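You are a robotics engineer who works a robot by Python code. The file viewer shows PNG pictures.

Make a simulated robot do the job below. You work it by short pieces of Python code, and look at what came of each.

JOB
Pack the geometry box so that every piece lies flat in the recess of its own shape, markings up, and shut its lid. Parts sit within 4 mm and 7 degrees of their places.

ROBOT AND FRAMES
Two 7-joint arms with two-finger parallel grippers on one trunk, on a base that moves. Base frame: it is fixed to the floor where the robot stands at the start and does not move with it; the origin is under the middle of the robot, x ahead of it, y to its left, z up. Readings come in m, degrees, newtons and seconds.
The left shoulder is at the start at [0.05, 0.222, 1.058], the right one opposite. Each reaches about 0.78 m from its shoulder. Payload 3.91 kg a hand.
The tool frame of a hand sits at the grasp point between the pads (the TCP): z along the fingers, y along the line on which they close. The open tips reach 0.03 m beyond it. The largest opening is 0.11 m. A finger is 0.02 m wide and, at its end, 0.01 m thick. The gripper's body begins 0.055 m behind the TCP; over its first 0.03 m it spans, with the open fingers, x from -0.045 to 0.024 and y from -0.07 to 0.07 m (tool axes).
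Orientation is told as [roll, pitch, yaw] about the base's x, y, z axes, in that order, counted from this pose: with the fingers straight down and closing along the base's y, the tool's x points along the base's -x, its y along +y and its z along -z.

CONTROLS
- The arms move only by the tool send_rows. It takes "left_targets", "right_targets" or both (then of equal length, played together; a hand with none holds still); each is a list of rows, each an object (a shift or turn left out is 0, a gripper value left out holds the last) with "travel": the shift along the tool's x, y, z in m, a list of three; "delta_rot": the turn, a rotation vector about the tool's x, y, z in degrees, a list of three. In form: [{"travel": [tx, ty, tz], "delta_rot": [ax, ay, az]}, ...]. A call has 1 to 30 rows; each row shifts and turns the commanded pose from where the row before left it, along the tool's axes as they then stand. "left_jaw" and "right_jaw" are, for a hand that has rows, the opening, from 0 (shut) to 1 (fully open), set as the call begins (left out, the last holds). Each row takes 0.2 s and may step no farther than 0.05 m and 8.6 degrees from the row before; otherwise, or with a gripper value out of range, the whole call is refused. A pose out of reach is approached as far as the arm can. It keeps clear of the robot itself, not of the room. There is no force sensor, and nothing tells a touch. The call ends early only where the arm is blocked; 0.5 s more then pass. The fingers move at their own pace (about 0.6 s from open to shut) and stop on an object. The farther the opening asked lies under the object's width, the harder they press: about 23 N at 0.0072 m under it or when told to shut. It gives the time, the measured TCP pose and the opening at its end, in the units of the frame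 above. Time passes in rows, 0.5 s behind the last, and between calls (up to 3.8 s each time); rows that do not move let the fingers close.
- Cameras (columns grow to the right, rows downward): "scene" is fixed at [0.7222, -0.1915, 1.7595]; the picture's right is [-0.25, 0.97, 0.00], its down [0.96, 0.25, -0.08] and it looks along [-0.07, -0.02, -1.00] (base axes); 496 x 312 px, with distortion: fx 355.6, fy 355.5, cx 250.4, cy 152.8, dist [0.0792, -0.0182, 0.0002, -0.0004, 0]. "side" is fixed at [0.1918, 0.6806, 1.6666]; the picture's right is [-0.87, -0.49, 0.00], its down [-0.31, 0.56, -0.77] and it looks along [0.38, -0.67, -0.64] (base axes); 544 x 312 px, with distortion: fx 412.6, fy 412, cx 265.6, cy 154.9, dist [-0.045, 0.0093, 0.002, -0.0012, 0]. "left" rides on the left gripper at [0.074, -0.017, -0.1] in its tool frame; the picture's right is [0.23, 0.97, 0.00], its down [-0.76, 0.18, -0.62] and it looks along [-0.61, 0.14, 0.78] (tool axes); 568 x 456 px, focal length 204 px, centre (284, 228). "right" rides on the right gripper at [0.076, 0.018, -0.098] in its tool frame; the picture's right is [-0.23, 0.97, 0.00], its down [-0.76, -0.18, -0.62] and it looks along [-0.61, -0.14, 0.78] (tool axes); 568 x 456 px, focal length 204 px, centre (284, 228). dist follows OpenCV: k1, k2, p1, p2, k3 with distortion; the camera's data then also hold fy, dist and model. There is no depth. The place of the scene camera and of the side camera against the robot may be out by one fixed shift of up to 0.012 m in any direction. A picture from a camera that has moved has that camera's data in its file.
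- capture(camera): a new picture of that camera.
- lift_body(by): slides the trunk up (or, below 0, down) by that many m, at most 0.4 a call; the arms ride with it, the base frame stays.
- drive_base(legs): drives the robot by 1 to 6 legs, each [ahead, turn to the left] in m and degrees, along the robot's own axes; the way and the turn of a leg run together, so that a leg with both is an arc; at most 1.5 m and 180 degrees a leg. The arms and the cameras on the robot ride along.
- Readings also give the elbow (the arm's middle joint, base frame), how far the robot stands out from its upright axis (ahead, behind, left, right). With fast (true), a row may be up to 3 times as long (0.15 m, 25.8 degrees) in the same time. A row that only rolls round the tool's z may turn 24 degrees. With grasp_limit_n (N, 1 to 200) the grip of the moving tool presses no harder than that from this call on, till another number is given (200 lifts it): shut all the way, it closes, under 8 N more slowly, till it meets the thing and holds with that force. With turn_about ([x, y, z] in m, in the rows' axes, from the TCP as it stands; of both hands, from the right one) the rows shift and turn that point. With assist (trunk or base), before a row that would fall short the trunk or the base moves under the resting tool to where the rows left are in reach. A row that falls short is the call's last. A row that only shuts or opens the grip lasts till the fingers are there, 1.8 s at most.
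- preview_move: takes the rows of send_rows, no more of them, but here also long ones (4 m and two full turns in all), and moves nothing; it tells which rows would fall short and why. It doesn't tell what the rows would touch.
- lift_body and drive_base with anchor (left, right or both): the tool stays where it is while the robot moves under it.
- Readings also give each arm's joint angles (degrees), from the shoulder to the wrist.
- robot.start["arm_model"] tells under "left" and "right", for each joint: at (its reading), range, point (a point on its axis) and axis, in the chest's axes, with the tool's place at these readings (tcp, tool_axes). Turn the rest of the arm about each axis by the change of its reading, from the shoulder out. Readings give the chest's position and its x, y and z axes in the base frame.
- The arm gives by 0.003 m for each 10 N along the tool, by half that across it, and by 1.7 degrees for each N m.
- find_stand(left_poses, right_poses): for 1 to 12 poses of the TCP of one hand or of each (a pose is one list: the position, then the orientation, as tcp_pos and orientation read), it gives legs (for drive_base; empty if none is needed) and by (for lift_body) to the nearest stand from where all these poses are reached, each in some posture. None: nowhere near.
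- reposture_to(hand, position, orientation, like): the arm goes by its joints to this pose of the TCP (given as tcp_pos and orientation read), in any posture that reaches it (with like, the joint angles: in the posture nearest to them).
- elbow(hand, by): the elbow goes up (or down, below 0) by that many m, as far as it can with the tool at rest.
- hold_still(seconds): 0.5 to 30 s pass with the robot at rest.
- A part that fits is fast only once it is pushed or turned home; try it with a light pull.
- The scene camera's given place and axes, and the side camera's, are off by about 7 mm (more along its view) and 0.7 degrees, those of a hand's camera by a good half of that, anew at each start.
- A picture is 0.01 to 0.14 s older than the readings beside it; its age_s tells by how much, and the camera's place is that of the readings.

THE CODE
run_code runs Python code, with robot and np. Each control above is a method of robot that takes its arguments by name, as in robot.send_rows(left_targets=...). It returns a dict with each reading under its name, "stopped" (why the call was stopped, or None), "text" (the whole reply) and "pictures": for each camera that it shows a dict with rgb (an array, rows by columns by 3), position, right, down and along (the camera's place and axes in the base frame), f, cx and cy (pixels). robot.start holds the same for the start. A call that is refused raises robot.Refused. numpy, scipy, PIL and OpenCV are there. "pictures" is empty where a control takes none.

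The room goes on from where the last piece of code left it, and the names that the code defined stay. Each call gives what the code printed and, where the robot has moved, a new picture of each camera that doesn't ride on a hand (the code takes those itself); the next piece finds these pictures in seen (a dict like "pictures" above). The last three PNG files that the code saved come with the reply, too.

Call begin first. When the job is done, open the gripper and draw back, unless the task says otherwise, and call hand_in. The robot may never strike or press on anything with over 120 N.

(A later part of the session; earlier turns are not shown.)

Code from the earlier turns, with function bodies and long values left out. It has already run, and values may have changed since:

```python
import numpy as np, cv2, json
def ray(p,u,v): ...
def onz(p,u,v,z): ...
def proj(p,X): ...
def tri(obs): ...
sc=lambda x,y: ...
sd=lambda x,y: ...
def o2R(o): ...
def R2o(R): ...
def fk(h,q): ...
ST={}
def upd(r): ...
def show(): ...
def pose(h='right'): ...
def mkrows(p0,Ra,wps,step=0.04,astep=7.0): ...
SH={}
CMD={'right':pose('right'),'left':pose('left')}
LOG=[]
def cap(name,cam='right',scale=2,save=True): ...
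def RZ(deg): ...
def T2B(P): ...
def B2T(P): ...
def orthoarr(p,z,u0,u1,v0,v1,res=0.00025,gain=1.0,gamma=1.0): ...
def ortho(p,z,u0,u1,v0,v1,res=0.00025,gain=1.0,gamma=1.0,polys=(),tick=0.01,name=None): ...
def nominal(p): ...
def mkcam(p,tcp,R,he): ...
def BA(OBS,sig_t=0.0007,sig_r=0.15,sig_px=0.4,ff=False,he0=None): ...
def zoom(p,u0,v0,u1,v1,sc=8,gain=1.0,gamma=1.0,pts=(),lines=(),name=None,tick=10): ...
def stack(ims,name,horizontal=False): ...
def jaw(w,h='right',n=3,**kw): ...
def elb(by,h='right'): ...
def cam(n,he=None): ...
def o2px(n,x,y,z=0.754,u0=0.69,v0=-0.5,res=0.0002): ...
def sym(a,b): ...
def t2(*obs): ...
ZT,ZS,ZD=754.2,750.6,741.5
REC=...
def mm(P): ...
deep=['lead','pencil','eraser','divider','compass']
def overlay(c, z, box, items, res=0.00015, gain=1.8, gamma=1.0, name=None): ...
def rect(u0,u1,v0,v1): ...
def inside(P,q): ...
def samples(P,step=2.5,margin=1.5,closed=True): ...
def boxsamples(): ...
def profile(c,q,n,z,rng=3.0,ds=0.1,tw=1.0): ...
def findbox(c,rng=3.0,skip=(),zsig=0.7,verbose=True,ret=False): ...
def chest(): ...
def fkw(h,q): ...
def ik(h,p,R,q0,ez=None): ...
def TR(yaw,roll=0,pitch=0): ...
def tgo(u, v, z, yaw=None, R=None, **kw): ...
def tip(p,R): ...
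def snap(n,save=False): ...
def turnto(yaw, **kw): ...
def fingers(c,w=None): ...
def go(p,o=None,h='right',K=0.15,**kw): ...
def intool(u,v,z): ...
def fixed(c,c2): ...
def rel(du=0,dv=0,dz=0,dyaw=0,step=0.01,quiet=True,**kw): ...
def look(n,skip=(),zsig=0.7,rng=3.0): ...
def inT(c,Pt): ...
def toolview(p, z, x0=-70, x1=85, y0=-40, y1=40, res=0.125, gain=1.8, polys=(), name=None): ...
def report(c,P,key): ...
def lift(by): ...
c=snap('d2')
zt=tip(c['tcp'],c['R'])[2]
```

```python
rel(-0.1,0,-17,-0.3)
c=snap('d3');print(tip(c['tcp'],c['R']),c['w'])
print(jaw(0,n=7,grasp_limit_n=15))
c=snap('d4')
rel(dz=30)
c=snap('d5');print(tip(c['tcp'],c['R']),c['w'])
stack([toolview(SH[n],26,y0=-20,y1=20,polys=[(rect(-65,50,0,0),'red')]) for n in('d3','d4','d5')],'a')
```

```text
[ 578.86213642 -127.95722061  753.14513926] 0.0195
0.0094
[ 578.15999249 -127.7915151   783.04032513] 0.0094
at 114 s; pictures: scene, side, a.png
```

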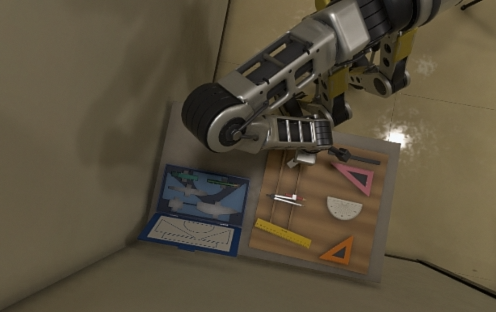

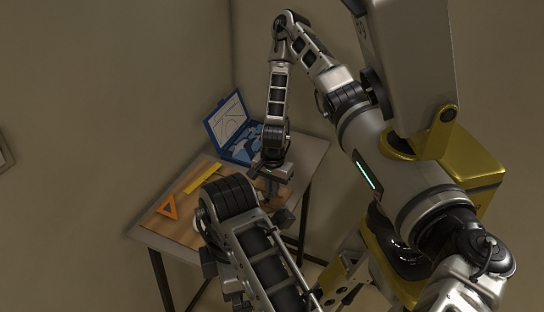

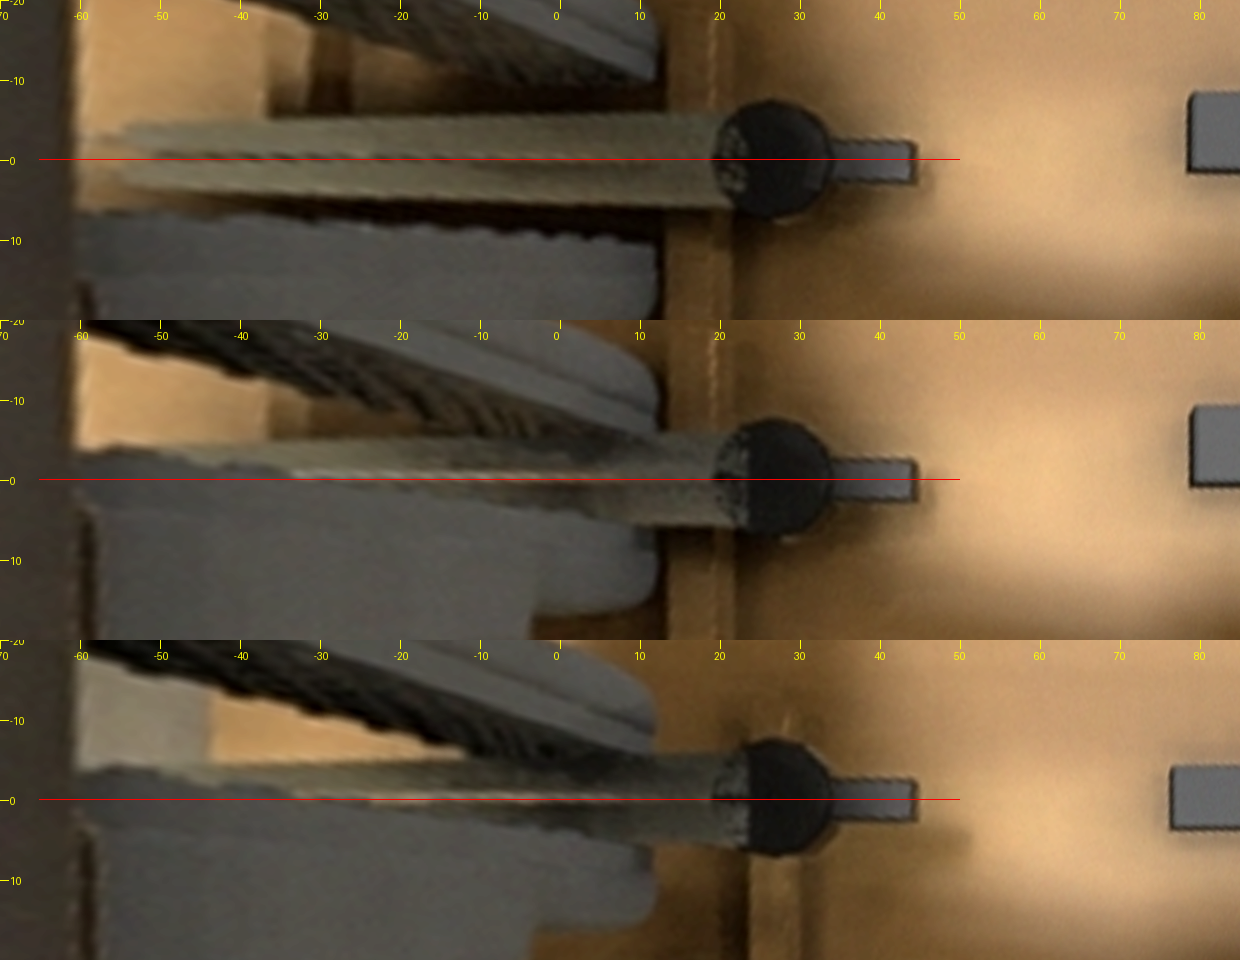

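```python
DIV=[(44.9,-2.5,25.3),(44.9,2.5,25.3),(27.3,7.1,24),(-53,3.0,26.5),(-63.4,1.2,28),(-63.4,-3.0,28),(-53,-4.7,26.5),(27.3,-7.2,24)]
tgo(600,-150,805,quiet=True)
tgo(720,-300,805,yaw=-89.1)
elb(0.15)
tgo(755.8,-404.8,795,yaw=-89.1,step=0.03)
tgo(755.8,-404.8,764,step=0.015)
DONE=[rect(708,727,-470,-390),rect(710,726,-370,-270)]
SK=DONE+[rect(730,785,-520,-355)]
c=look('d6',skip=SK);Q=report(c,DIV,'divider')
overlay(c,Q[0,2],(720,800,-490,-330),[(REC[k],ZS,'red') for k in deep]+[(REC['divider'],Q[0,2],'yellow')],res=0.00012,gain=2.2,name='a')
```

```text
r [0.74, -0.2469, 0.8352] [-0.1, 0.2, -85.0] err [-0.  -0.4  0.2] [ 0.2  0.1 -0.1] w 0.0094 q [-48.9, 136.4, -52.7, 104.5, -128.5, -24.5, 18.4] elb [0.6746, -0.135, 1.2858] cz 1.1579
elbow None [0.6682, -0.1533, 1.2901] [-44.1, 133.6, -52.4, 104.6, -138.9, -20.8, 26.1] err [-1.4  0.   1.2]
r [0.7834, -0.3491, 0.8255] [0.0, 0.1, -85.0] err [-0.  -0.7  0.5] [ 0.1  0.  -0.1] w 0.0094 q [-51.1, 120.9, -55.9, 78.7, -144.9, -36.8, 28.0] elb [0.6765, -0.2022, 1.2375] cz 1.1585
r [0.7834, -0.3508, 0.7922] [0.0, 0.0, -85.1] err [-0.  -2.4 -1.8] [ 0.   0.  -0.2] w 0.0094 q [-57.6, 116.7, -48.2, 75.0, -146.6, -34.4, 29.5] elb [0.6744, -0.2103, 1.2129] cz 1.1585
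box seen at offset du,dv 0.18 0.48 rot 0.15 dz 1.23  n 99 mad 0.11
tip [ 755.75 -406.46  761.91] ori [ 3.000e-02  2.000e-02 -8.942e+01] | cmd [ 755.77 -405.16  763.73] w 0.0094
piece [[752.8, -361.6, 766.6], [757.8, -361.5, 766.6], [762.6, -379.1, 767.9], [759.3, -459.4, 765.4], [757.6, -469.8, 763.9], [753.4, -469.9, 763.9], [751.6, -459.5, 765.4], [748.3, -379.2, 767.9]]
clear [1.5, 1.9, 1.5, 1.0, -1.3, -1.4, -0.2, 0.9]
at 119 s; pictures: scene, side, a.png
```

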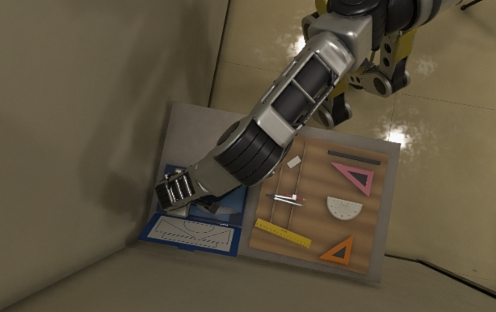

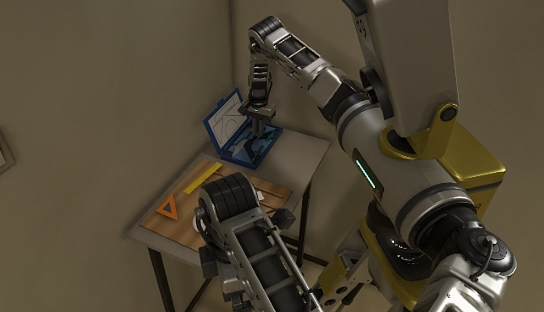

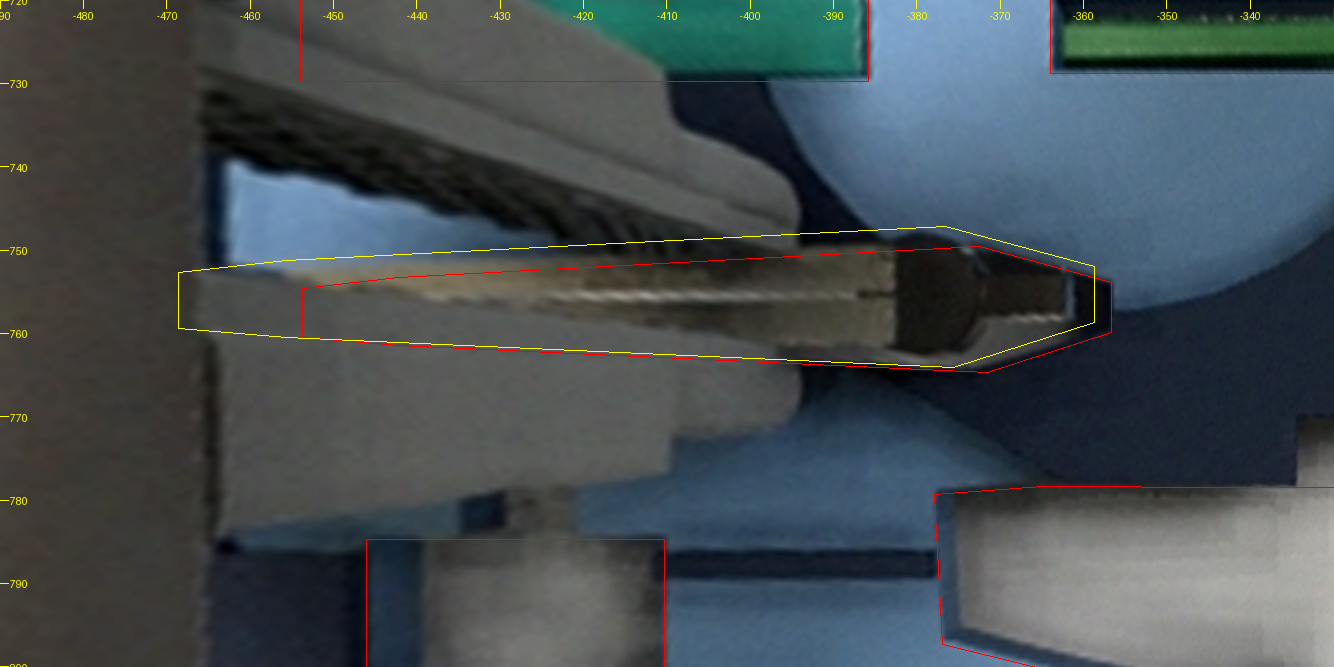

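```python
rel(0.3,1.7,-5.5,0.35)
c=look('d7',skip=SK);Q=report(c,DIV,'divider')
overlay(c,Q[0,2],(730,790,-490,-330),[(REC[k],ZS,'red') for k in deep]+[(REC['divider'],Q[0,2],'yellow')],res=0.00012,gain=2.2,name='a')
```

```text
box seen at offset du,dv 0.43 0.02 rot 0.10 dz 1.89  n 110 mad 0.13
tip [ 755.34 -403.83  756.39] ori [ 8.000e-02  0.000e+00 -8.893e+01] | cmd [ 756.07 -403.46  758.23] w 0.0094
piece [[752.0, -359.0, 761.1], [757.0, -358.9, 761.1], [761.9, -376.4, 762.4], [759.3, -456.8, 759.9], [757.7, -467.2, 758.4], [753.5, -467.3, 758.4], [751.6, -456.9, 759.9], [747.6, -376.7, 762.4]]
clear [0.1, 0.3, 2.2, 1.2, 1.3, 0.9, 0.2, 0.4]
at 120 s; pictures: scene, side, a.png
```

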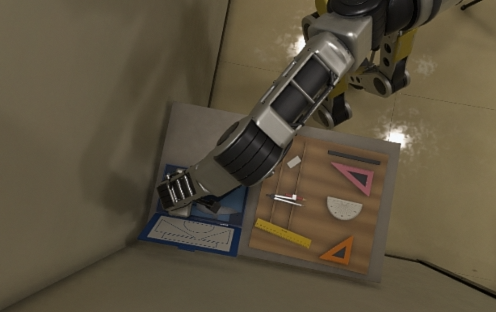

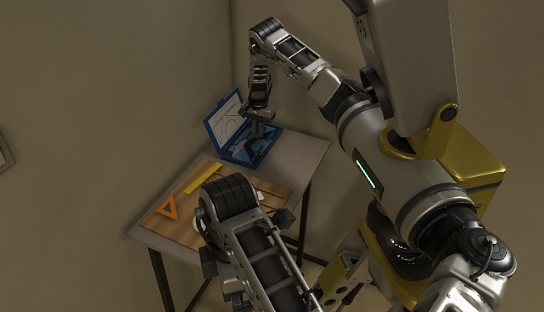

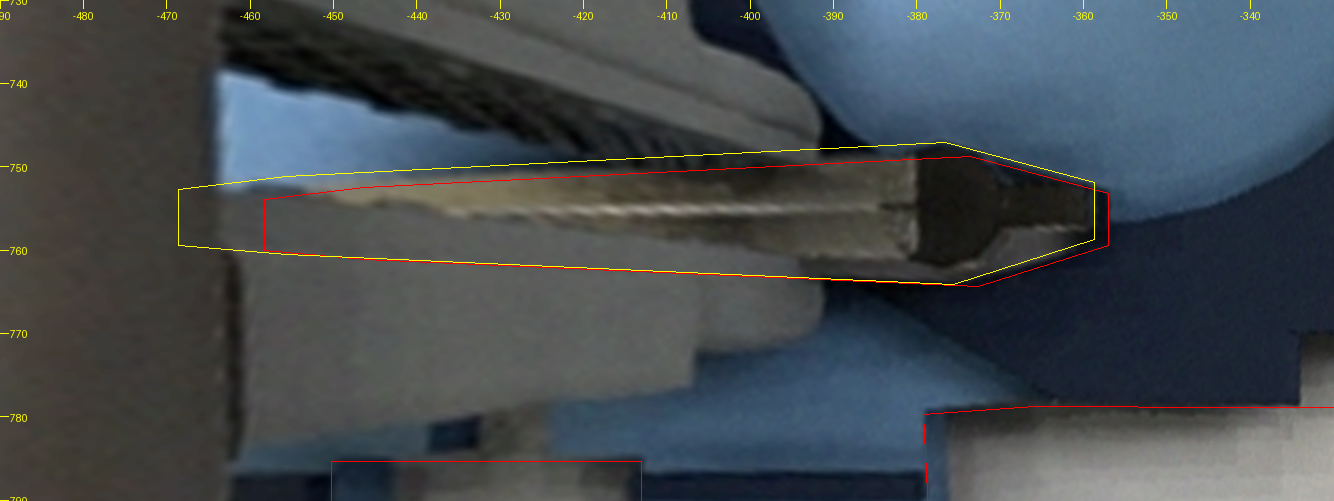

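```python
rel(0.8,-0.9,-1.2,0)
c=look('d8',skip=SK);Q=report(c,DIV,'divider')
overlay(c,Q[0,2],(730,790,-490,-330),[(REC[k],ZS,'red') for k in deep]+[(REC['divider'],Q[0,2],'yellow')],res=0.00012,gain=2.2,name='a')
```

```text
box seen at offset du,dv 0.40 0.25 rot 0.02 dz 1.69  n 77 mad 0.09
tip [ 757.37 -404.37  755.61] ori [ 6.000e-02  2.000e-02 -8.877e+01] | cmd [ 756.87 -404.36  757.03] w 0.0094
piece [[753.9, -359.5, 760.3], [758.9, -359.4, 760.3], [763.9, -376.9, 761.6], [761.5, -457.3, 759.1], [759.9, -467.7, 757.6], [755.7, -467.8, 757.6], [753.8, -457.5, 759.1], [749.6, -377.2, 761.6]]
clear [0.9, 0.2, 0.3, -1.0, -0.4, 0.7, 2.3, 2.3]
at 120 s; pictures: scene, side, a.png
```

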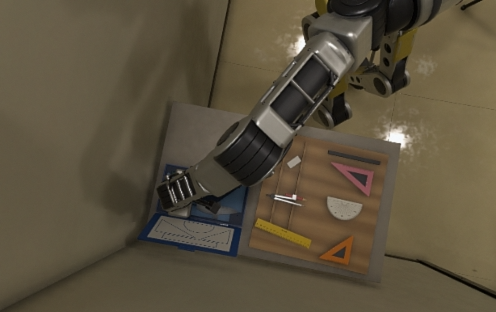

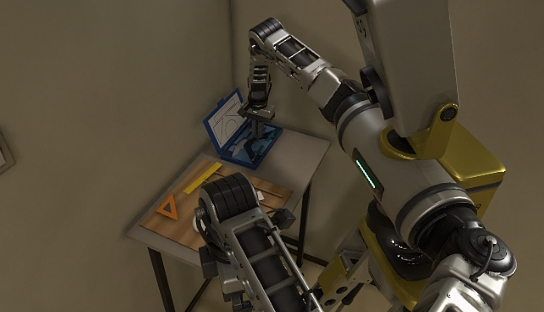

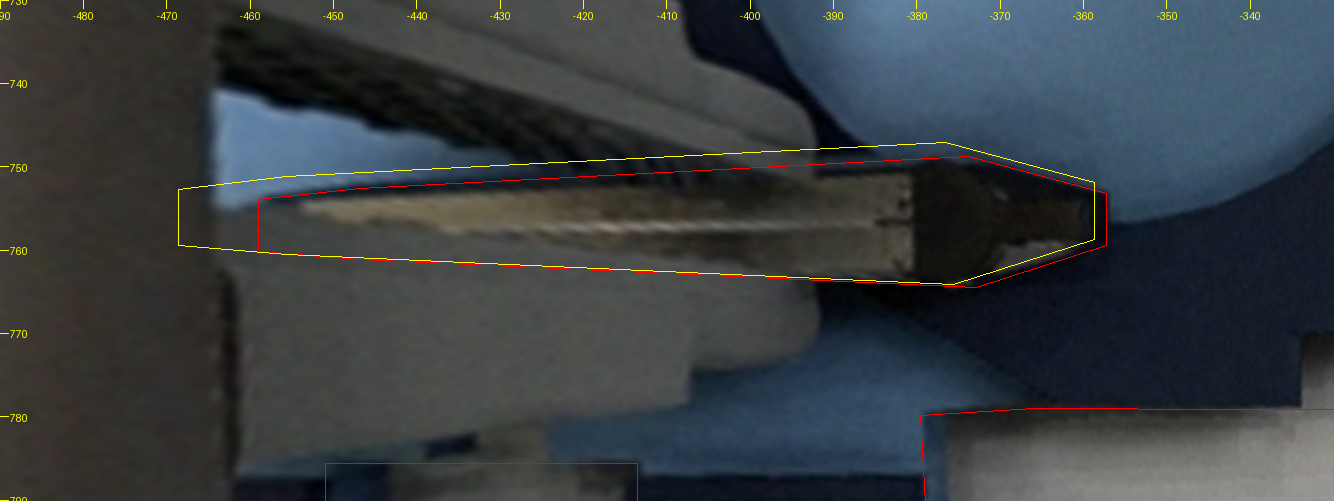

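```python
upd(robot.hold_still(seconds=1.5))
c=look('d9',skip=SK);Q=report(c,DIV,'divider')
print(ST['right_joint angles'],ST['chest position'],LOG[-1][3],LOG[-2][3],LOG[-3][3])
```

```text
box seen at offset du,dv 0.55 0.26 rot 0.13 dz 1.85  n 85 mad 0.09
tip [ 756.96 -404.27  755.42] ori [ 6.000e-02  3.000e-02 -8.895e+01] | cmd [ 756.87 -404.36  757.03] w 0.0094
piece [[753.6, -359.4, 760.1], [758.6, -359.3, 760.1], [763.6, -376.9, 761.4], [760.9, -457.2, 758.9], [759.3, -467.6, 757.4], [755.1, -467.7, 757.4], [753.2, -457.4, 758.9], [749.3, -377.1, 761.4]]
clear [0.8, 0.4, 0.6, -0.5, 0.3, 0.8, 1.7, 2.0]
[-59.2, 116.2, -46.1, 74.3, -147.2, -33.8, 29.7] [0.2144, 0.0302, 1.1585] [-59.3, 116.2, -46.1, 74.2, -147.2, -33.8, 29.7] [-58.6, 116.4, -46.6, 74.9, -147.0, -33.5, 29.4] [-57.6, 116.7, -48.2, 75.0, -146.6, -34.4, 29.5]
at 122 s; pictures: scene, side
```

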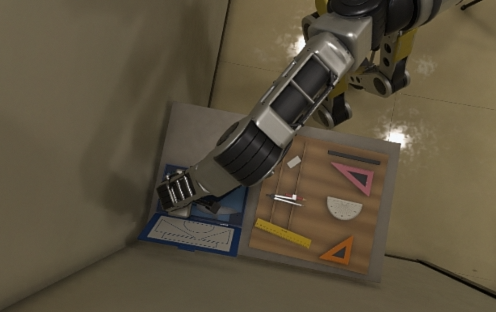

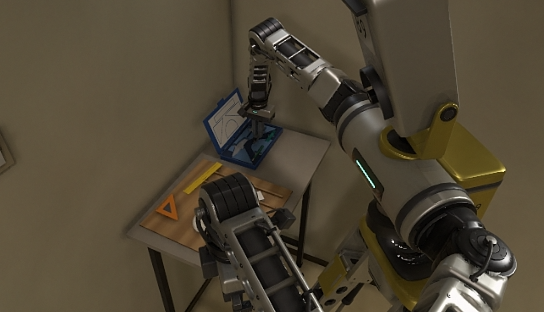

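```python
rel(-0.7,-0.25,0,0,pad=2)
c=look('d10',skip=SK);Q=report(c,DIV,'divider')
overlay(c,Q[0,2],(730,790,-490,-330),[(REC[k],ZS,'red') for k in deep]+[(REC['divider'],Q[0,2],'yellow')],res=0.00012,gain=2.2,name='a')
```

```text
box seen at offset du,dv 0.35 0.36 rot 0.07 dz 1.74  n 105 mad 0.13
tip [ 756.96 -404.46  755.53] ori [ 6.000e-02  3.000e-02 -8.889e+01] | cmd [ 756.17 -404.61  757.03] w 0.0094
piece [[753.6, -359.6, 760.2], [758.6, -359.5, 760.3], [763.5, -377.0, 761.5], [761.0, -457.4, 759.0], [759.4, -467.8, 757.5], [755.2, -467.9, 757.5], [753.3, -457.5, 759.0], [749.2, -377.3, 761.5]]
clear [1.0, 0.5, 0.6, -0.5, 0.2, 0.6, 1.7, 2.0]
at 122 s; pictures: scene, side, a.png
```

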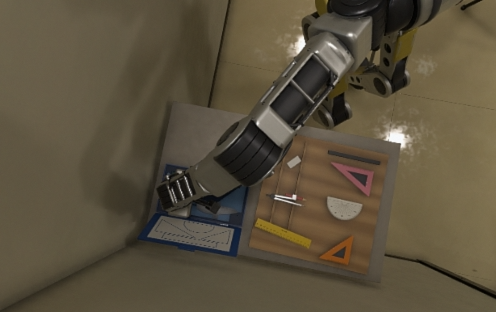

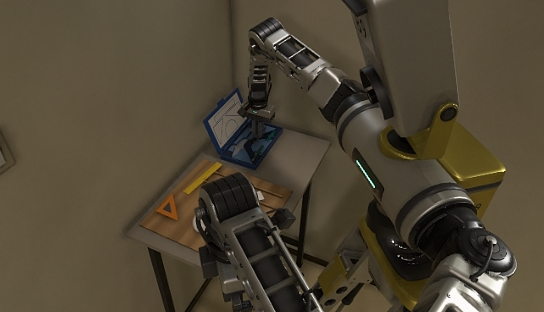

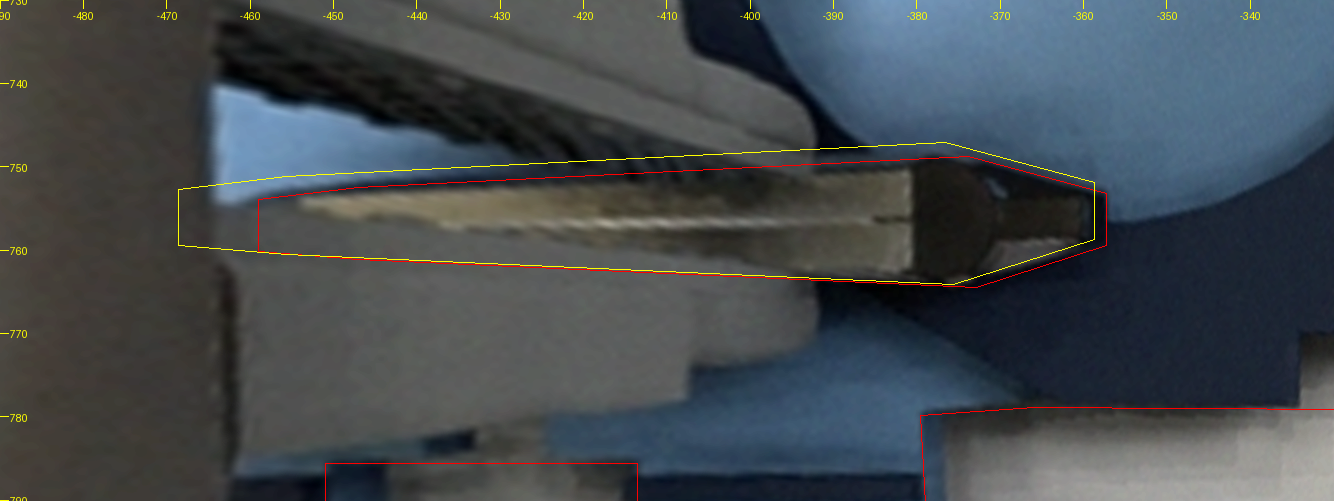

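```python
from scipy.optimize import minimize
def sdist(P,Q):
    P=np.array(P,float);A=np.sign(np.sum(P[:,0]*np.roll(P[:,1],-1)-P[:,1]*np.roll(P[:,0],-1)))
    t=np.roll(P,-1,0)-P;t/=np.linalg.norm(t,axis=1)[:,None];n=np.stack([t[:,1],-t[:,0]],1)*A
    return -np.max(np.einsum('qek,ek->qe',Q[:,None,:2]-P[None],n),0)   # least clearance per recess edge
def best(c,P,key):
    Q=inT(c,P)[:,:2];t=tip(c['tcp'],c['R'])[:2]
    def mv(x):
        return (Q-t)@RZ(x[2])[:2,:2].T+t+x[:2]
    f=lambda x:np.log(np.sum(np.exp(-2.0*sdist(REC[key],mv(x)))))
    x=minimize(f,np.zeros(3),method='Nelder-Mead',options=dict(xatol=.01,fatol=1e-5,initial_simplex=np.r_[np.zeros((1,3)),np.eye(3)])).x
    return x,sdist(REC[key],Q),sdist(REC[key],mv(x))
NS=[0]
def servo(P,key,skip,z=None,tol=0.3,atol=0.3,n=6,g=0.85):
    for i in range(n+1):
        NS[0]+=1;c=look('v%d'%NS[0],skip=skip);x,now,bst=best(c,P,key)
        dz=0 if z is None else z-tip(c['tcp'],c['R'])[2]
        print('   need',x.round(2),'dz %.1f'%dz,'clear',now.round(1),'best %.2f'%bst.min())
        if (max(abs(x[:2]))<tol and abs(x[2])<atol and abs(dz)<0.7) or i==n: break
        if max(abs(x[:2]))>8 or abs(x[2])>6: print('too large');break
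        rel(g*x[0],g*x[1],dz if abs(dz)>0.4 else 0,g*x[2],pad=2)
    return c
REC['divider']=[(752.8,-469),(751.3,-455.5),(747.2,-376.5),(752,-358.6),(758.8,-358.6),(764.2,-375.5),(760.6,-455.5),(759.5,-469)]
c=servo(DIV,'divider',SK);Q=report(c,DIV,'divider')
overlay(c,Q[0,2],(730,790,-490,-330),[(REC[k],ZS,'red') for k in deep]+[(REC['divider'],Q[0,2],'yellow')],res=0.00012,gain=2.2,name='a')
```

```text
box seen at offset du,dv 0.34 0.21 rot 0.12 dz 1.82  n 82 mad 0.08
tip [ 756.94 -404.31  755.45] ori [ 6.000e-02  3.000e-02 -8.894e+01] | cmd [ 756.17 -404.61  757.03] w 0.0094
   need [-0.87 -0.19 -0.25] dz 0.0 clear [ 1.7  1.8  1.8  0.8  0.4 -0.4 -0.5  1.2] best 0.59
box seen at offset du,dv 0.15 -0.16 rot 0.11 dz 1.28  n 95 mad 0.09
tip [ 755.92 -404.5   755.37] ori [ 7.000e-02 -1.000e-02 -8.896e+01] | cmd [ 755.43 -404.78  757.03] w 0.0094
   need [ 0.16 -0.01 -0.22] dz 0.0 clear [0.6 0.8 0.8 1.  1.4 0.6 0.6 1.1] best 0.59
piece [[752.6, -359.6, 760.1], [757.6, -359.6, 760.1], [762.5, -377.1, 761.4], [759.9, -457.4, 758.9], [758.3, -467.9, 757.4], [754.1, -467.9, 757.4], [752.2, -457.6, 758.9], [748.2, -377.3, 761.4]]
clear [0.8, 1.0, 1.6, 0.6, 1.1, 1.1, 0.6, 1.0]
at 123 s; pictures: scene, side, a.png
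```

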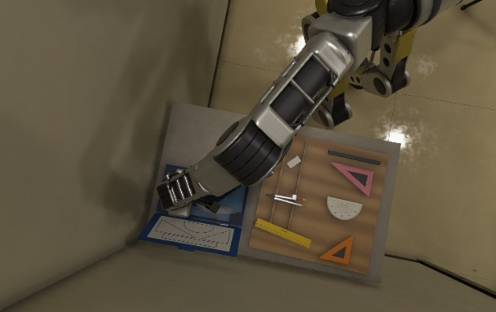

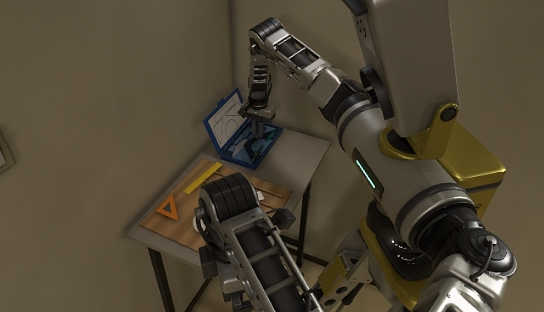

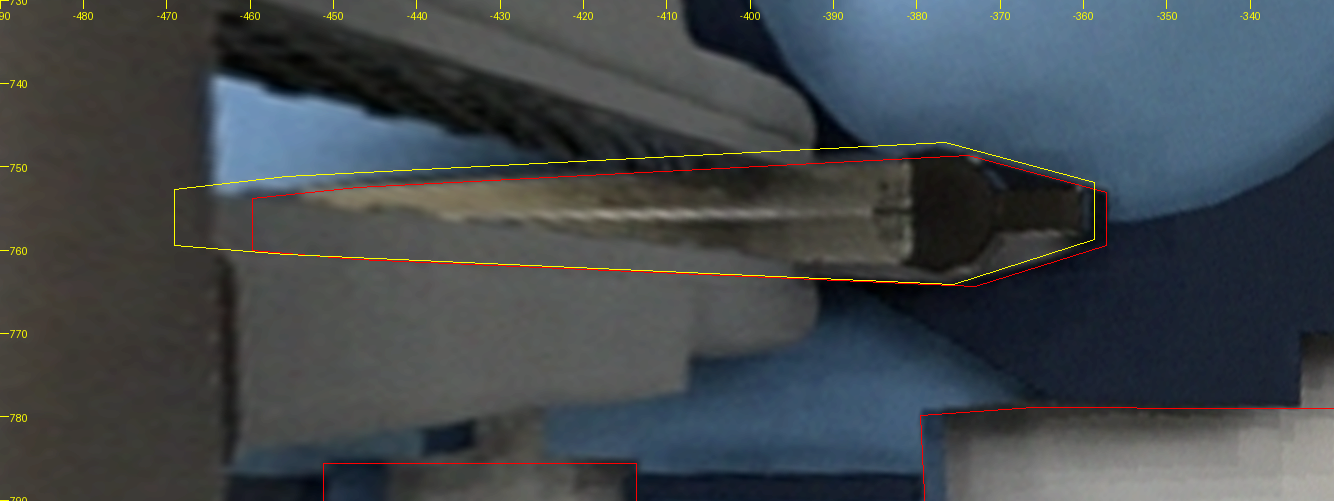

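```python
print(jaw(0.015,n=4))
rel(dz=25)
rel(du=0,dv=25,dz=10,jaw=0.05/0.11,step=0.02,pad=2)
DONE.append(rect(746,765,-470,-357))
c=look('d11',skip=DONE)
overlay(c,747,(700,800,-490,-330),[(REC['divider'],747,'yellow')],res=0.00012,gain=2.2,name='a')
```

```text
0.0145
box seen at offset du,dv 0.65 0.22 rot 0.08 dz 1.09  n 157 mad 0.22
tip [ 754.32 -379.37  790.99] ori [ 4.000e-02  1.000e-02 -8.886e+01] | cmd [ 755.43 -379.78  792.03] w 0.0507
at 126 s; pictures: scene, side, a.png
```

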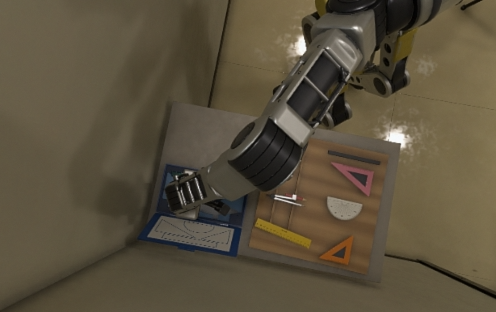

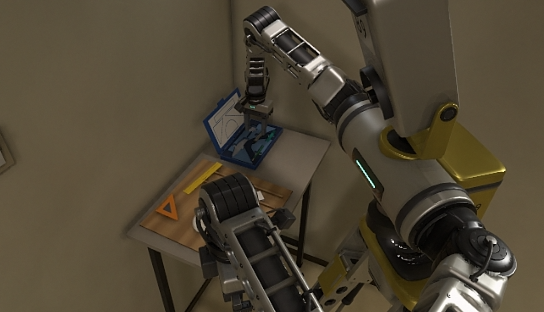

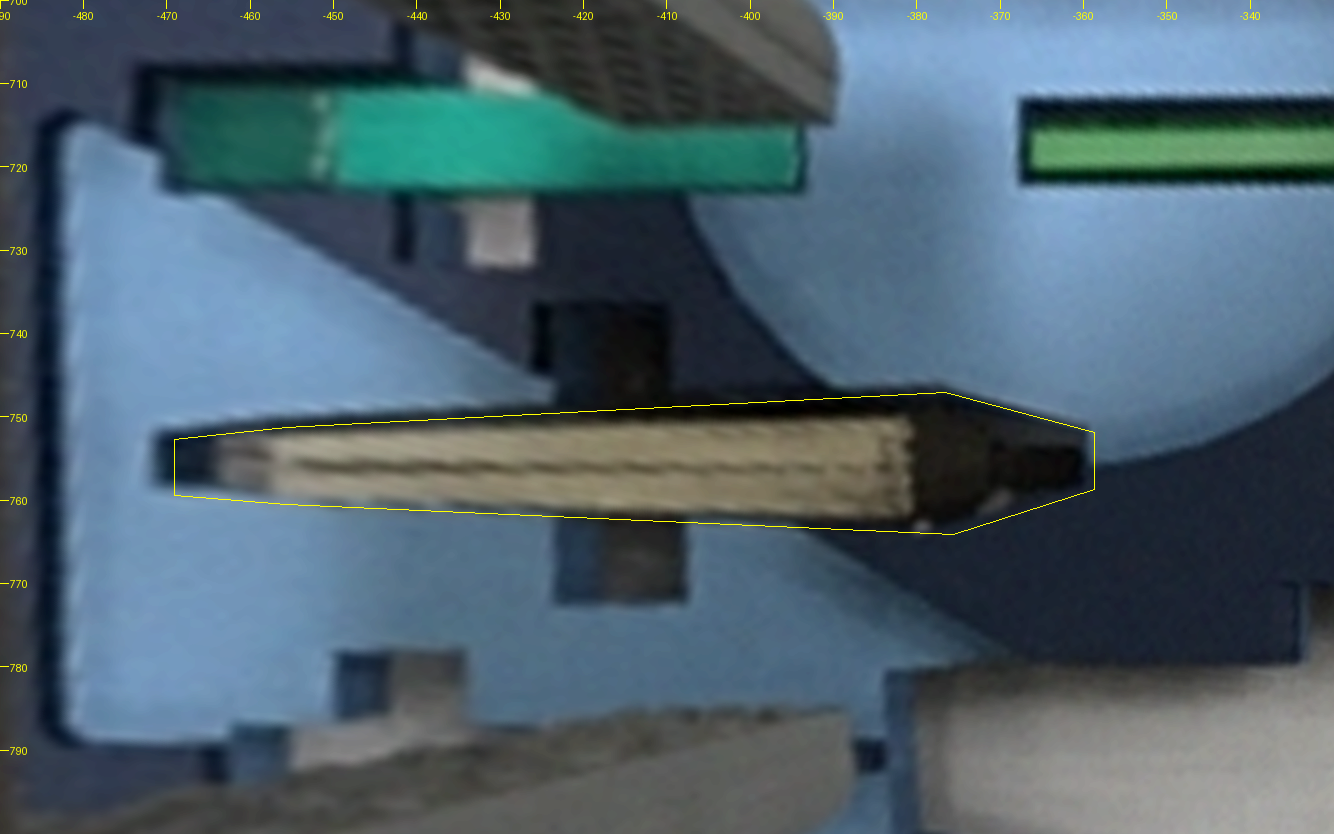

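```python
tgo(700,-260,815,yaw=-80,quiet=True,jaw=0.0205/0.11)
tgo(626,-139.4,800,yaw=-43.8)
tgo(626,-139.4,762,yaw=-43.8,step=0.015,pad=2)
c=snap('e1');print(tip(c['tcp'],c['R']),c['w'])
overlay(c,752.2,(590,665,-180,-100),[(F[:,:2],752.2,'red') for F in fingers(c)],res=0.00008,gain=1.8,name='a')
```

```text
r [0.6345, -0.0939, 0.8292] [0.2, -0.1, -39.6] err [-0.  -0.7 -0.8] [ 0.1 -0.2  0. ] w 0.02 q [-39.6, 134.4, -28.5, 133.8, -135.9, 14.9, -10.3] elb [0.6637, -0.1459, 1.3009] cz 1.1579
r [0.6361, -0.093, 0.7906] [0.2, 0.0, -39.6] err [ 1.6  0.2 -1.4] [ 0.2 -0.1 -0. ] w 0.02 q [-48.3, 126.2, -21.0, 128.9, -137.9, 20.2, -11.5] elb [0.6742, -0.1722, 1.2582] cz 1.1579
[ 627.25235089 -138.99697653  761.64065172] 0.02
at 130 s; pictures: scene, side, a.png
```

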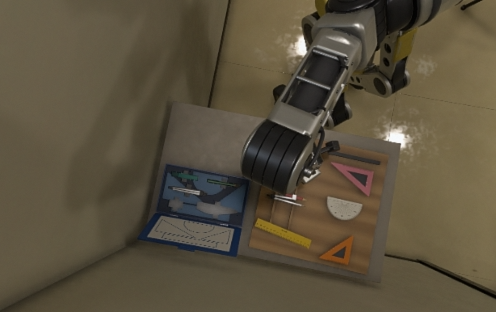

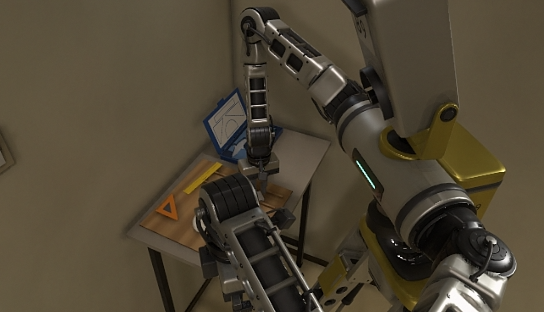

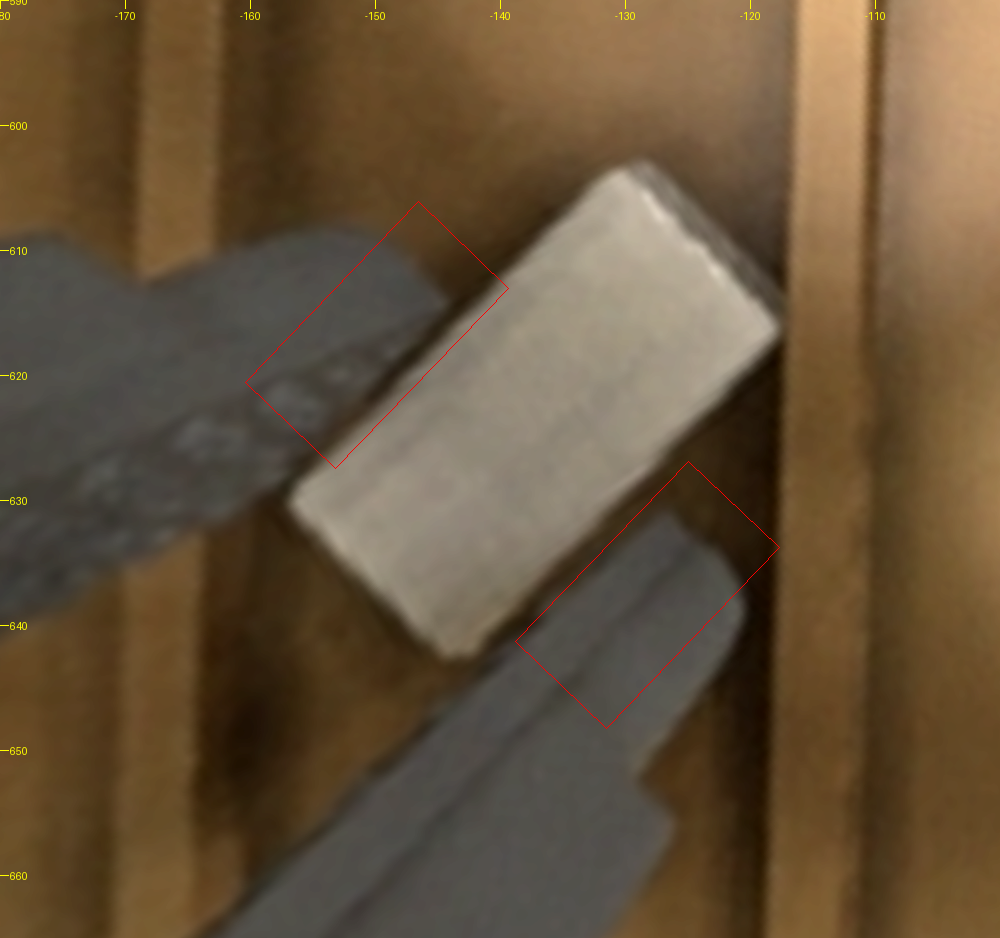

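```python
rel(-0.6,-1.45,-6.5,-0.7,pad=2)
c=snap('e2');print(tip(c['tcp'],c['R']),c['w'])
overlay(c,752.2,(590,665,-180,-100),[(F[:,:2],752.2,'red') for F in fingers(c)],res=0.00008,gain=1.8,name='a')
```

```text
[ 625.97888564 -141.06954718  755.53879585] 0.02
at 131 s; pictures: scene, side, a.png
```

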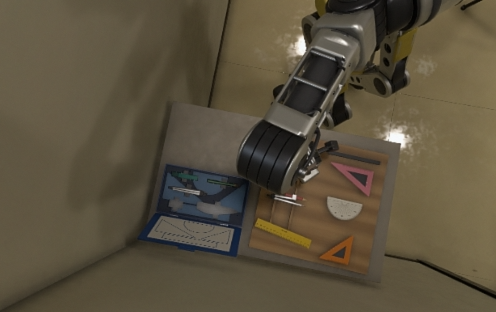

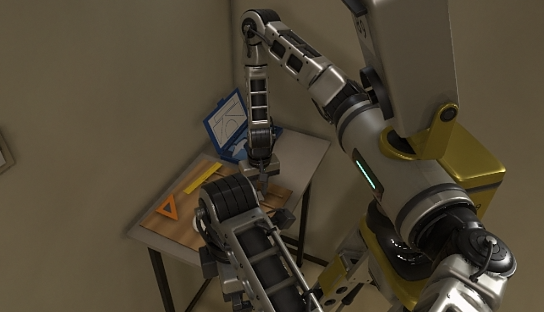

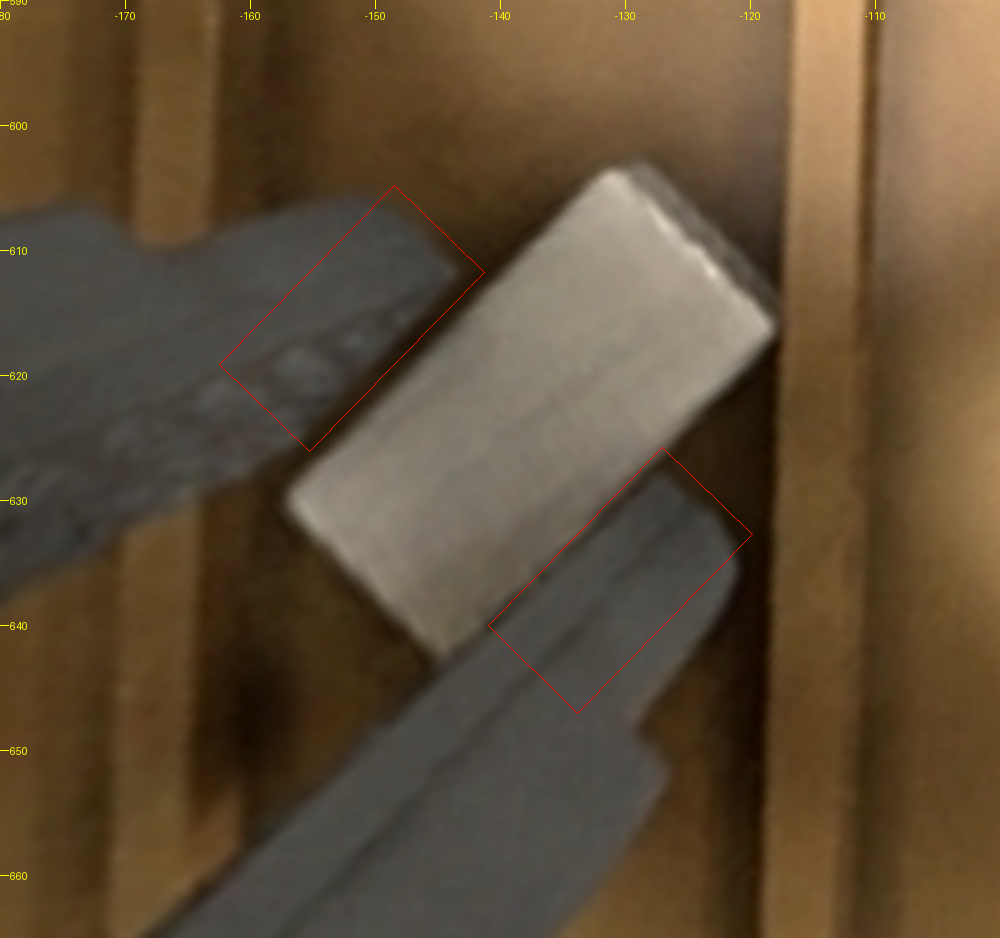

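```python
print(jaw(0.022,n=5))
rel(0.35,0.35,0,0,pad=1)
rel(0,0,-6.7,0,step=0.004,pad=1)
c=snap('e3');print(tip(c['tcp'],c['R']),c['w'],tip(*CMD['right']))
print(jaw(0,n=6,grasp_limit_n=10))
c=snap('e4')
rel(dz=30)
c=snap('e5');print(tip(c['tcp'],c['R']),c['w'])
stack([toolview(SH[n],26.4,x0=-30,x1=40,y0=-30,y1=30,polys=[(rect(-13.4,23.4,-9.3,9.3),'red')],res=0.14) for n in('e3','e4','e5')],'a',True)
```

```text
0.0227
[ 626.4023036  -139.86929802  748.74367852] 0.0227 [ 625.98708799 -140.49055954  748.59      ]
0.0187
[ 626.1191646  -140.16615569  779.32029992] 0.0187
at 136 s; pictures: scene, side, a.png
```

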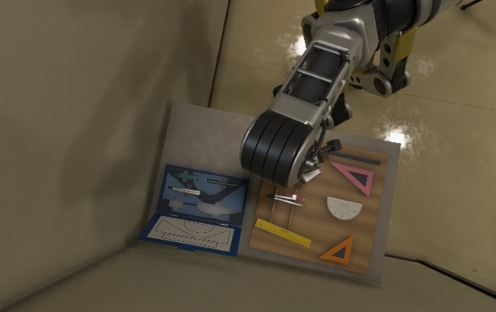

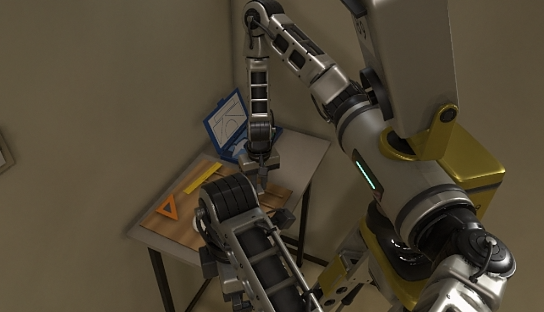

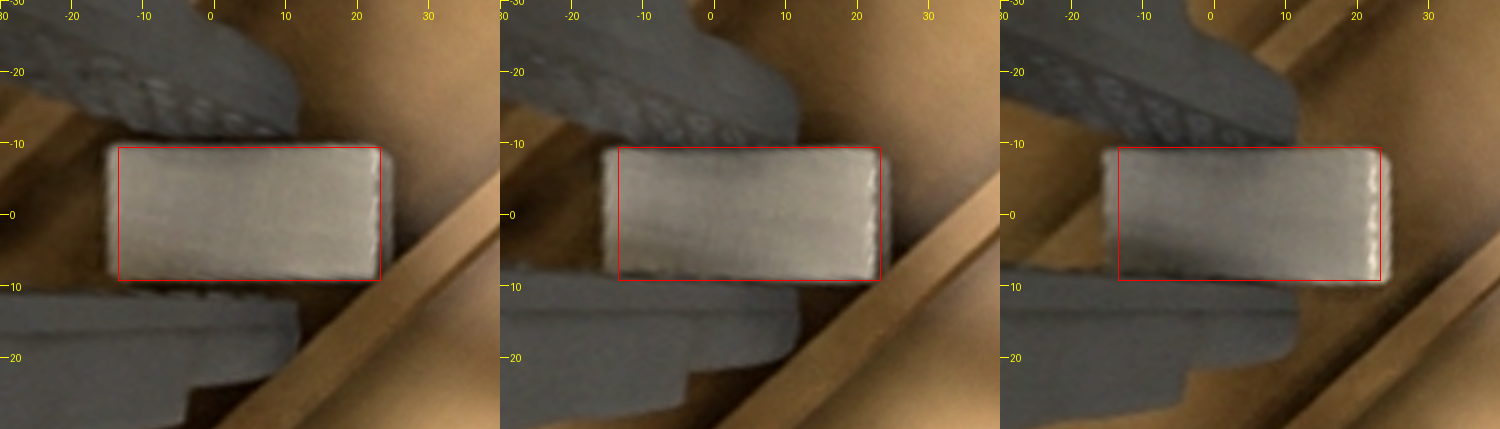

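```python
ERA=[(x,y,26.4) for x,y in rect(-15.3,22.8,-9.2,9.4)]
tgo(650,-180,810,quiet=True)
tgo(740,-330,810,yaw=-90)
tgo(780,-420,800,yaw=-90,step=0.03)
tgo(797.8,-443.3,785,yaw=-90,step=0.015)
tgo(797.8,-443.3,765,step=0.01,pad=2)
SK=DONE+[rect(768,835,-520,-415)]
c=look('e6',skip=SK);Q=report(c,ERA,'eraser');print(best(c,ERA,'eraser'))
overlay(c,Q[0,2],(740,840,-490,-350),[(REC[k],ZS,'red') for k in deep]+[(REC['eraser'],Q[0,2],'yellow')],res=0.00012,gain=2.2,name='a')
```

```text
r [0.7626, -0.2736, 0.8391] [0.3, -0.2, -85.8] err [ 0.4  1.3 -0.9] [-0.2 -0.3  0. ] w 0.0187 q [-51.2, 134.2, -54.4, 96.5, -132.1, -30.0, 22.7] elb [0.6786, -0.1404, 1.2696] cz 1.158
r [0.8099, -0.3627, 0.831] [0.2, -0.1, -85.7] err [ 1.2 -1.   1. ] [-0.1 -0.2  0.1] w 0.0187 q [-59.5, 120.4, -53.6, 69.5, -141.2, -43.9, 29.8] elb [0.6797, -0.1909, 1.2152] cz 1.1569
r [0.8277, -0.3839, 0.8145] [0.2, -0.1, -85.8] err [-0.4 -0.2 -0.5] [-0.1 -0.2  0. ] w 0.0187 q [-64.1, 113.5, -46.1, 57.6, -149.8, -47.2, 36.2] elb [0.6738, -0.2222, 1.1858] cz 1.1528
r [0.828, -0.3842, 0.7973] [0.2, -0.1, -85.7] err [-0.1 -0.5  2.3] [-0.1 -0.2  0.1] w 0.0187 q [-67.6, 110.5, -38.5, 55.2, -155.3, -45.3, 39.1] elb [0.6699, -0.2291, 1.1732] cz 1.1531
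box seen at offset du,dv 0.88 0.40 rot -0.11 dz 2.52  n 98 mad 0.21
tip [ 796.62 -443.45  763.93] ori [  0.21  -0.11 -89.76] | cmd [ 797.78 -443.38  765.34] w 0.0187
piece [[787.5, -458.8, 767.5], [806.1, -458.7, 767.6], [805.9, -420.6, 767.5], [787.3, -420.7, 767.5]]
clear [0.5, 1.1, 1.2, 0.3]
(array([ 1.13764811,  0.09117954, -0.2386672 ]), array([0.31677797, 1.20317291, 2.62499646, 1.01970799]), array([1.54915938, 1.15089556, 1.55078119, 1.14913364]))
at 142 s; pictures: scene, side, a.png
```

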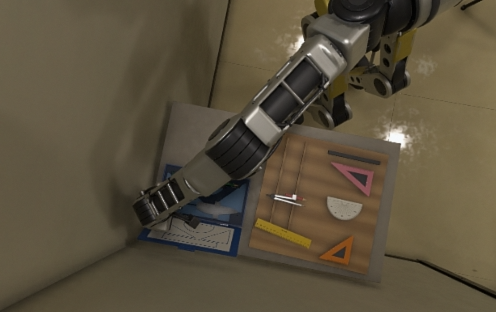

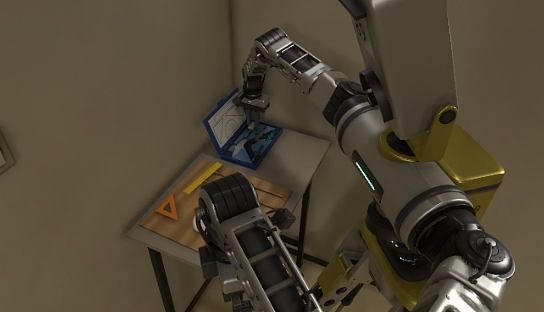

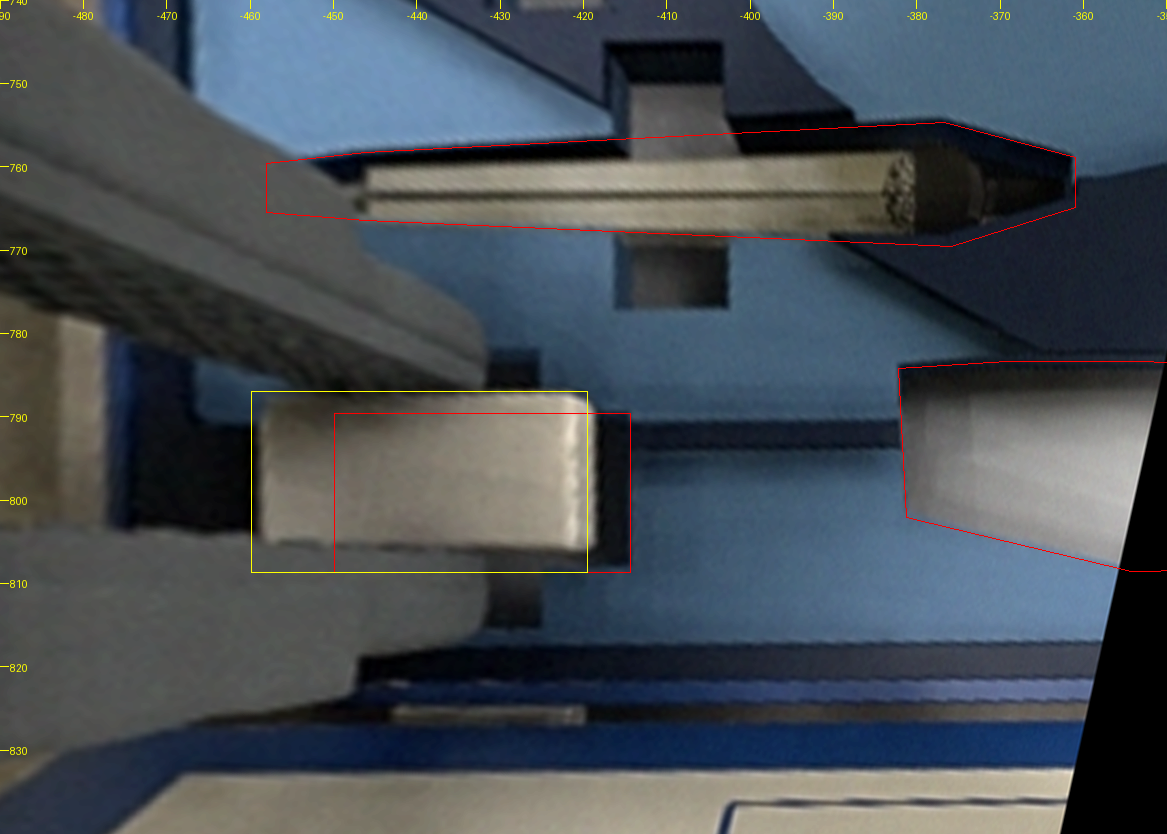

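```python
rel(du=-10,dz=100,step=0.025)
lift(-0.08)
tgo(797.8,-443.3,780,step=0.01)
tgo(797.8,-443.3,765,step=0.01,pad=2)
c=servo(ERA,'eraser',SK,z=761,n=3)
print(ST['right_joint angles'])
```

```text
None [0.2138, 0.0309, 1.0729] [0.8167, -0.3845, 0.8144] [-0.316, 0.167]
r [0.8275, -0.382, 0.8095] [0.2, -0.2, -85.8] err [-0.6  1.7 -0.5] [-0.2 -0.2  0. ] w 0.0187 q [-47.6, 121.7, -64.2, 65.0, -148.4, -52.2, 34.3] elb [0.6703, -0.2035, 1.1599] cz 1.0728
r [0.8285, -0.3842, 0.7946] [0.2, -0.1, -85.8] err [ 0.4 -0.5 -0.4] [-0.1 -0.2  0. ] w 0.0187 q [-49.7, 119.8, -61.4, 63.7, -148.8, -51.0, 34.6] elb [0.6725, -0.2065, 1.1513] cz 1.0728
box seen at offset du,dv 1.45 0.85 rot -0.02 dz 2.20  n 107 mad 0.12
tip [ 796.01 -444.3   762.77] ori [  0.24  -0.09 -89.97] | cmd [ 797.85 -443.38  764.94] w 0.0187
   need [ 1.76  0.94 -0.03] dz -1.8 clear [-0.2  2.1  3.3  0.2] best 1.15
box seen at offset du,dv 1.13 0.32 rot -0.04 dz 1.71  n 107 mad 0.16
tip [ 797.85 -443.12  760.91] ori [  0.23  -0.17 -89.86] | cmd [ 799.35 -442.58  763.17] w 0.0187
   need [-0.09 -0.24 -0.14] dz 0.1 clear [1.6 0.9 1.4 1.4] best 1.15
[-50.3, 119.7, -60.7, 63.4, -149.0, -50.9, 35.0]
at 148 s; pictures: scene, side
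```

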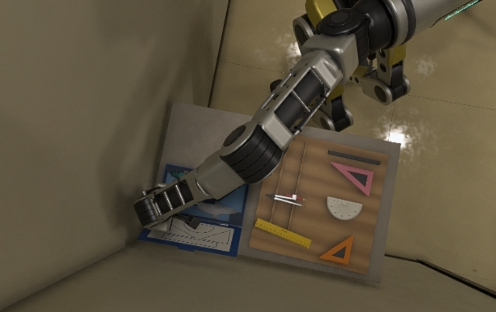

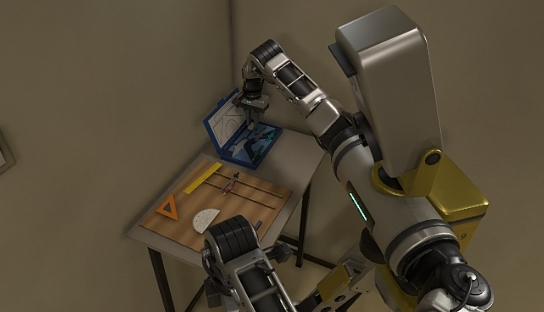

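```python
rel(0,0,-6.4,0,step=0.004,pad=2)
c=servo(ERA,'eraser',SK,n=3);Q=report(c,ERA,'eraser')
overlay(c,Q[0,2],(740,840,-490,-350),[(REC[k],ZS,'red') for k in deep]+[(REC['eraser'],Q[0,2],'yellow')],res=0.00012,gain=2.2,name='a')
```

```text
box seen at offset du,dv 0.60 0.60 rot -0.05 dz 0.56  n 118 mad 0.15
tip [ 798.74 -442.76  757.62] ori [  0.38  -0.34 -89.79] | cmd [ 799.35 -442.58  756.77] w 0.0187
   need [-0.97 -0.61 -0.21] dz 0.0 clear [2.4 0.5 0.5 1.7] best 1.15
box seen at offset du,dv 0.71 0.50 rot -0.18 dz 1.16  n 115 mad 0.16
tip [ 798.82 -442.74  757.68] ori [  0.45  -0.2  -89.69] | cmd [ 798.53 -443.1   756.77] w 0.0187
   need [-1.04 -0.62 -0.31] dz 0.0 clear [2.5 0.5 0.4 1.7] best 1.15
box seen at offset du,dv -0.04 0.02 rot -0.02 dz 1.41  n 113 mad 0.17
tip [ 798.84 -442.88  757.52] ori [ 4.000e-01  6.000e-02 -9.029e+01] | cmd [ 797.64 -443.63  756.77] w 0.0187
   need [-1.06 -0.47  0.29] dz 0.0 clear [2.5 0.6 0.4 1.6] best 1.14
box seen at offset du,dv -0.23 -0.16 rot -0.08 dz 0.82  n 114 mad 0.13
tip [ 798.67 -443.13  757.62] ori [ 3.400e-01 -2.000e-02 -9.003e+01] | cmd [ 796.75 -444.03  756.77] w 0.0187
   need [-0.9  -0.22  0.03] dz 0.0 clear [2.4 0.9 0.6 1.4] best 1.15
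piece [[789.4, -458.4, 761.2], [808.0, -458.4, 761.3], [808.1, -420.3, 761.3], [789.5, -420.3, 761.2]]
clear [1.4, 0.7, 0.6, 0.9]
at 151 s; pictures: scene, side, a.png
```

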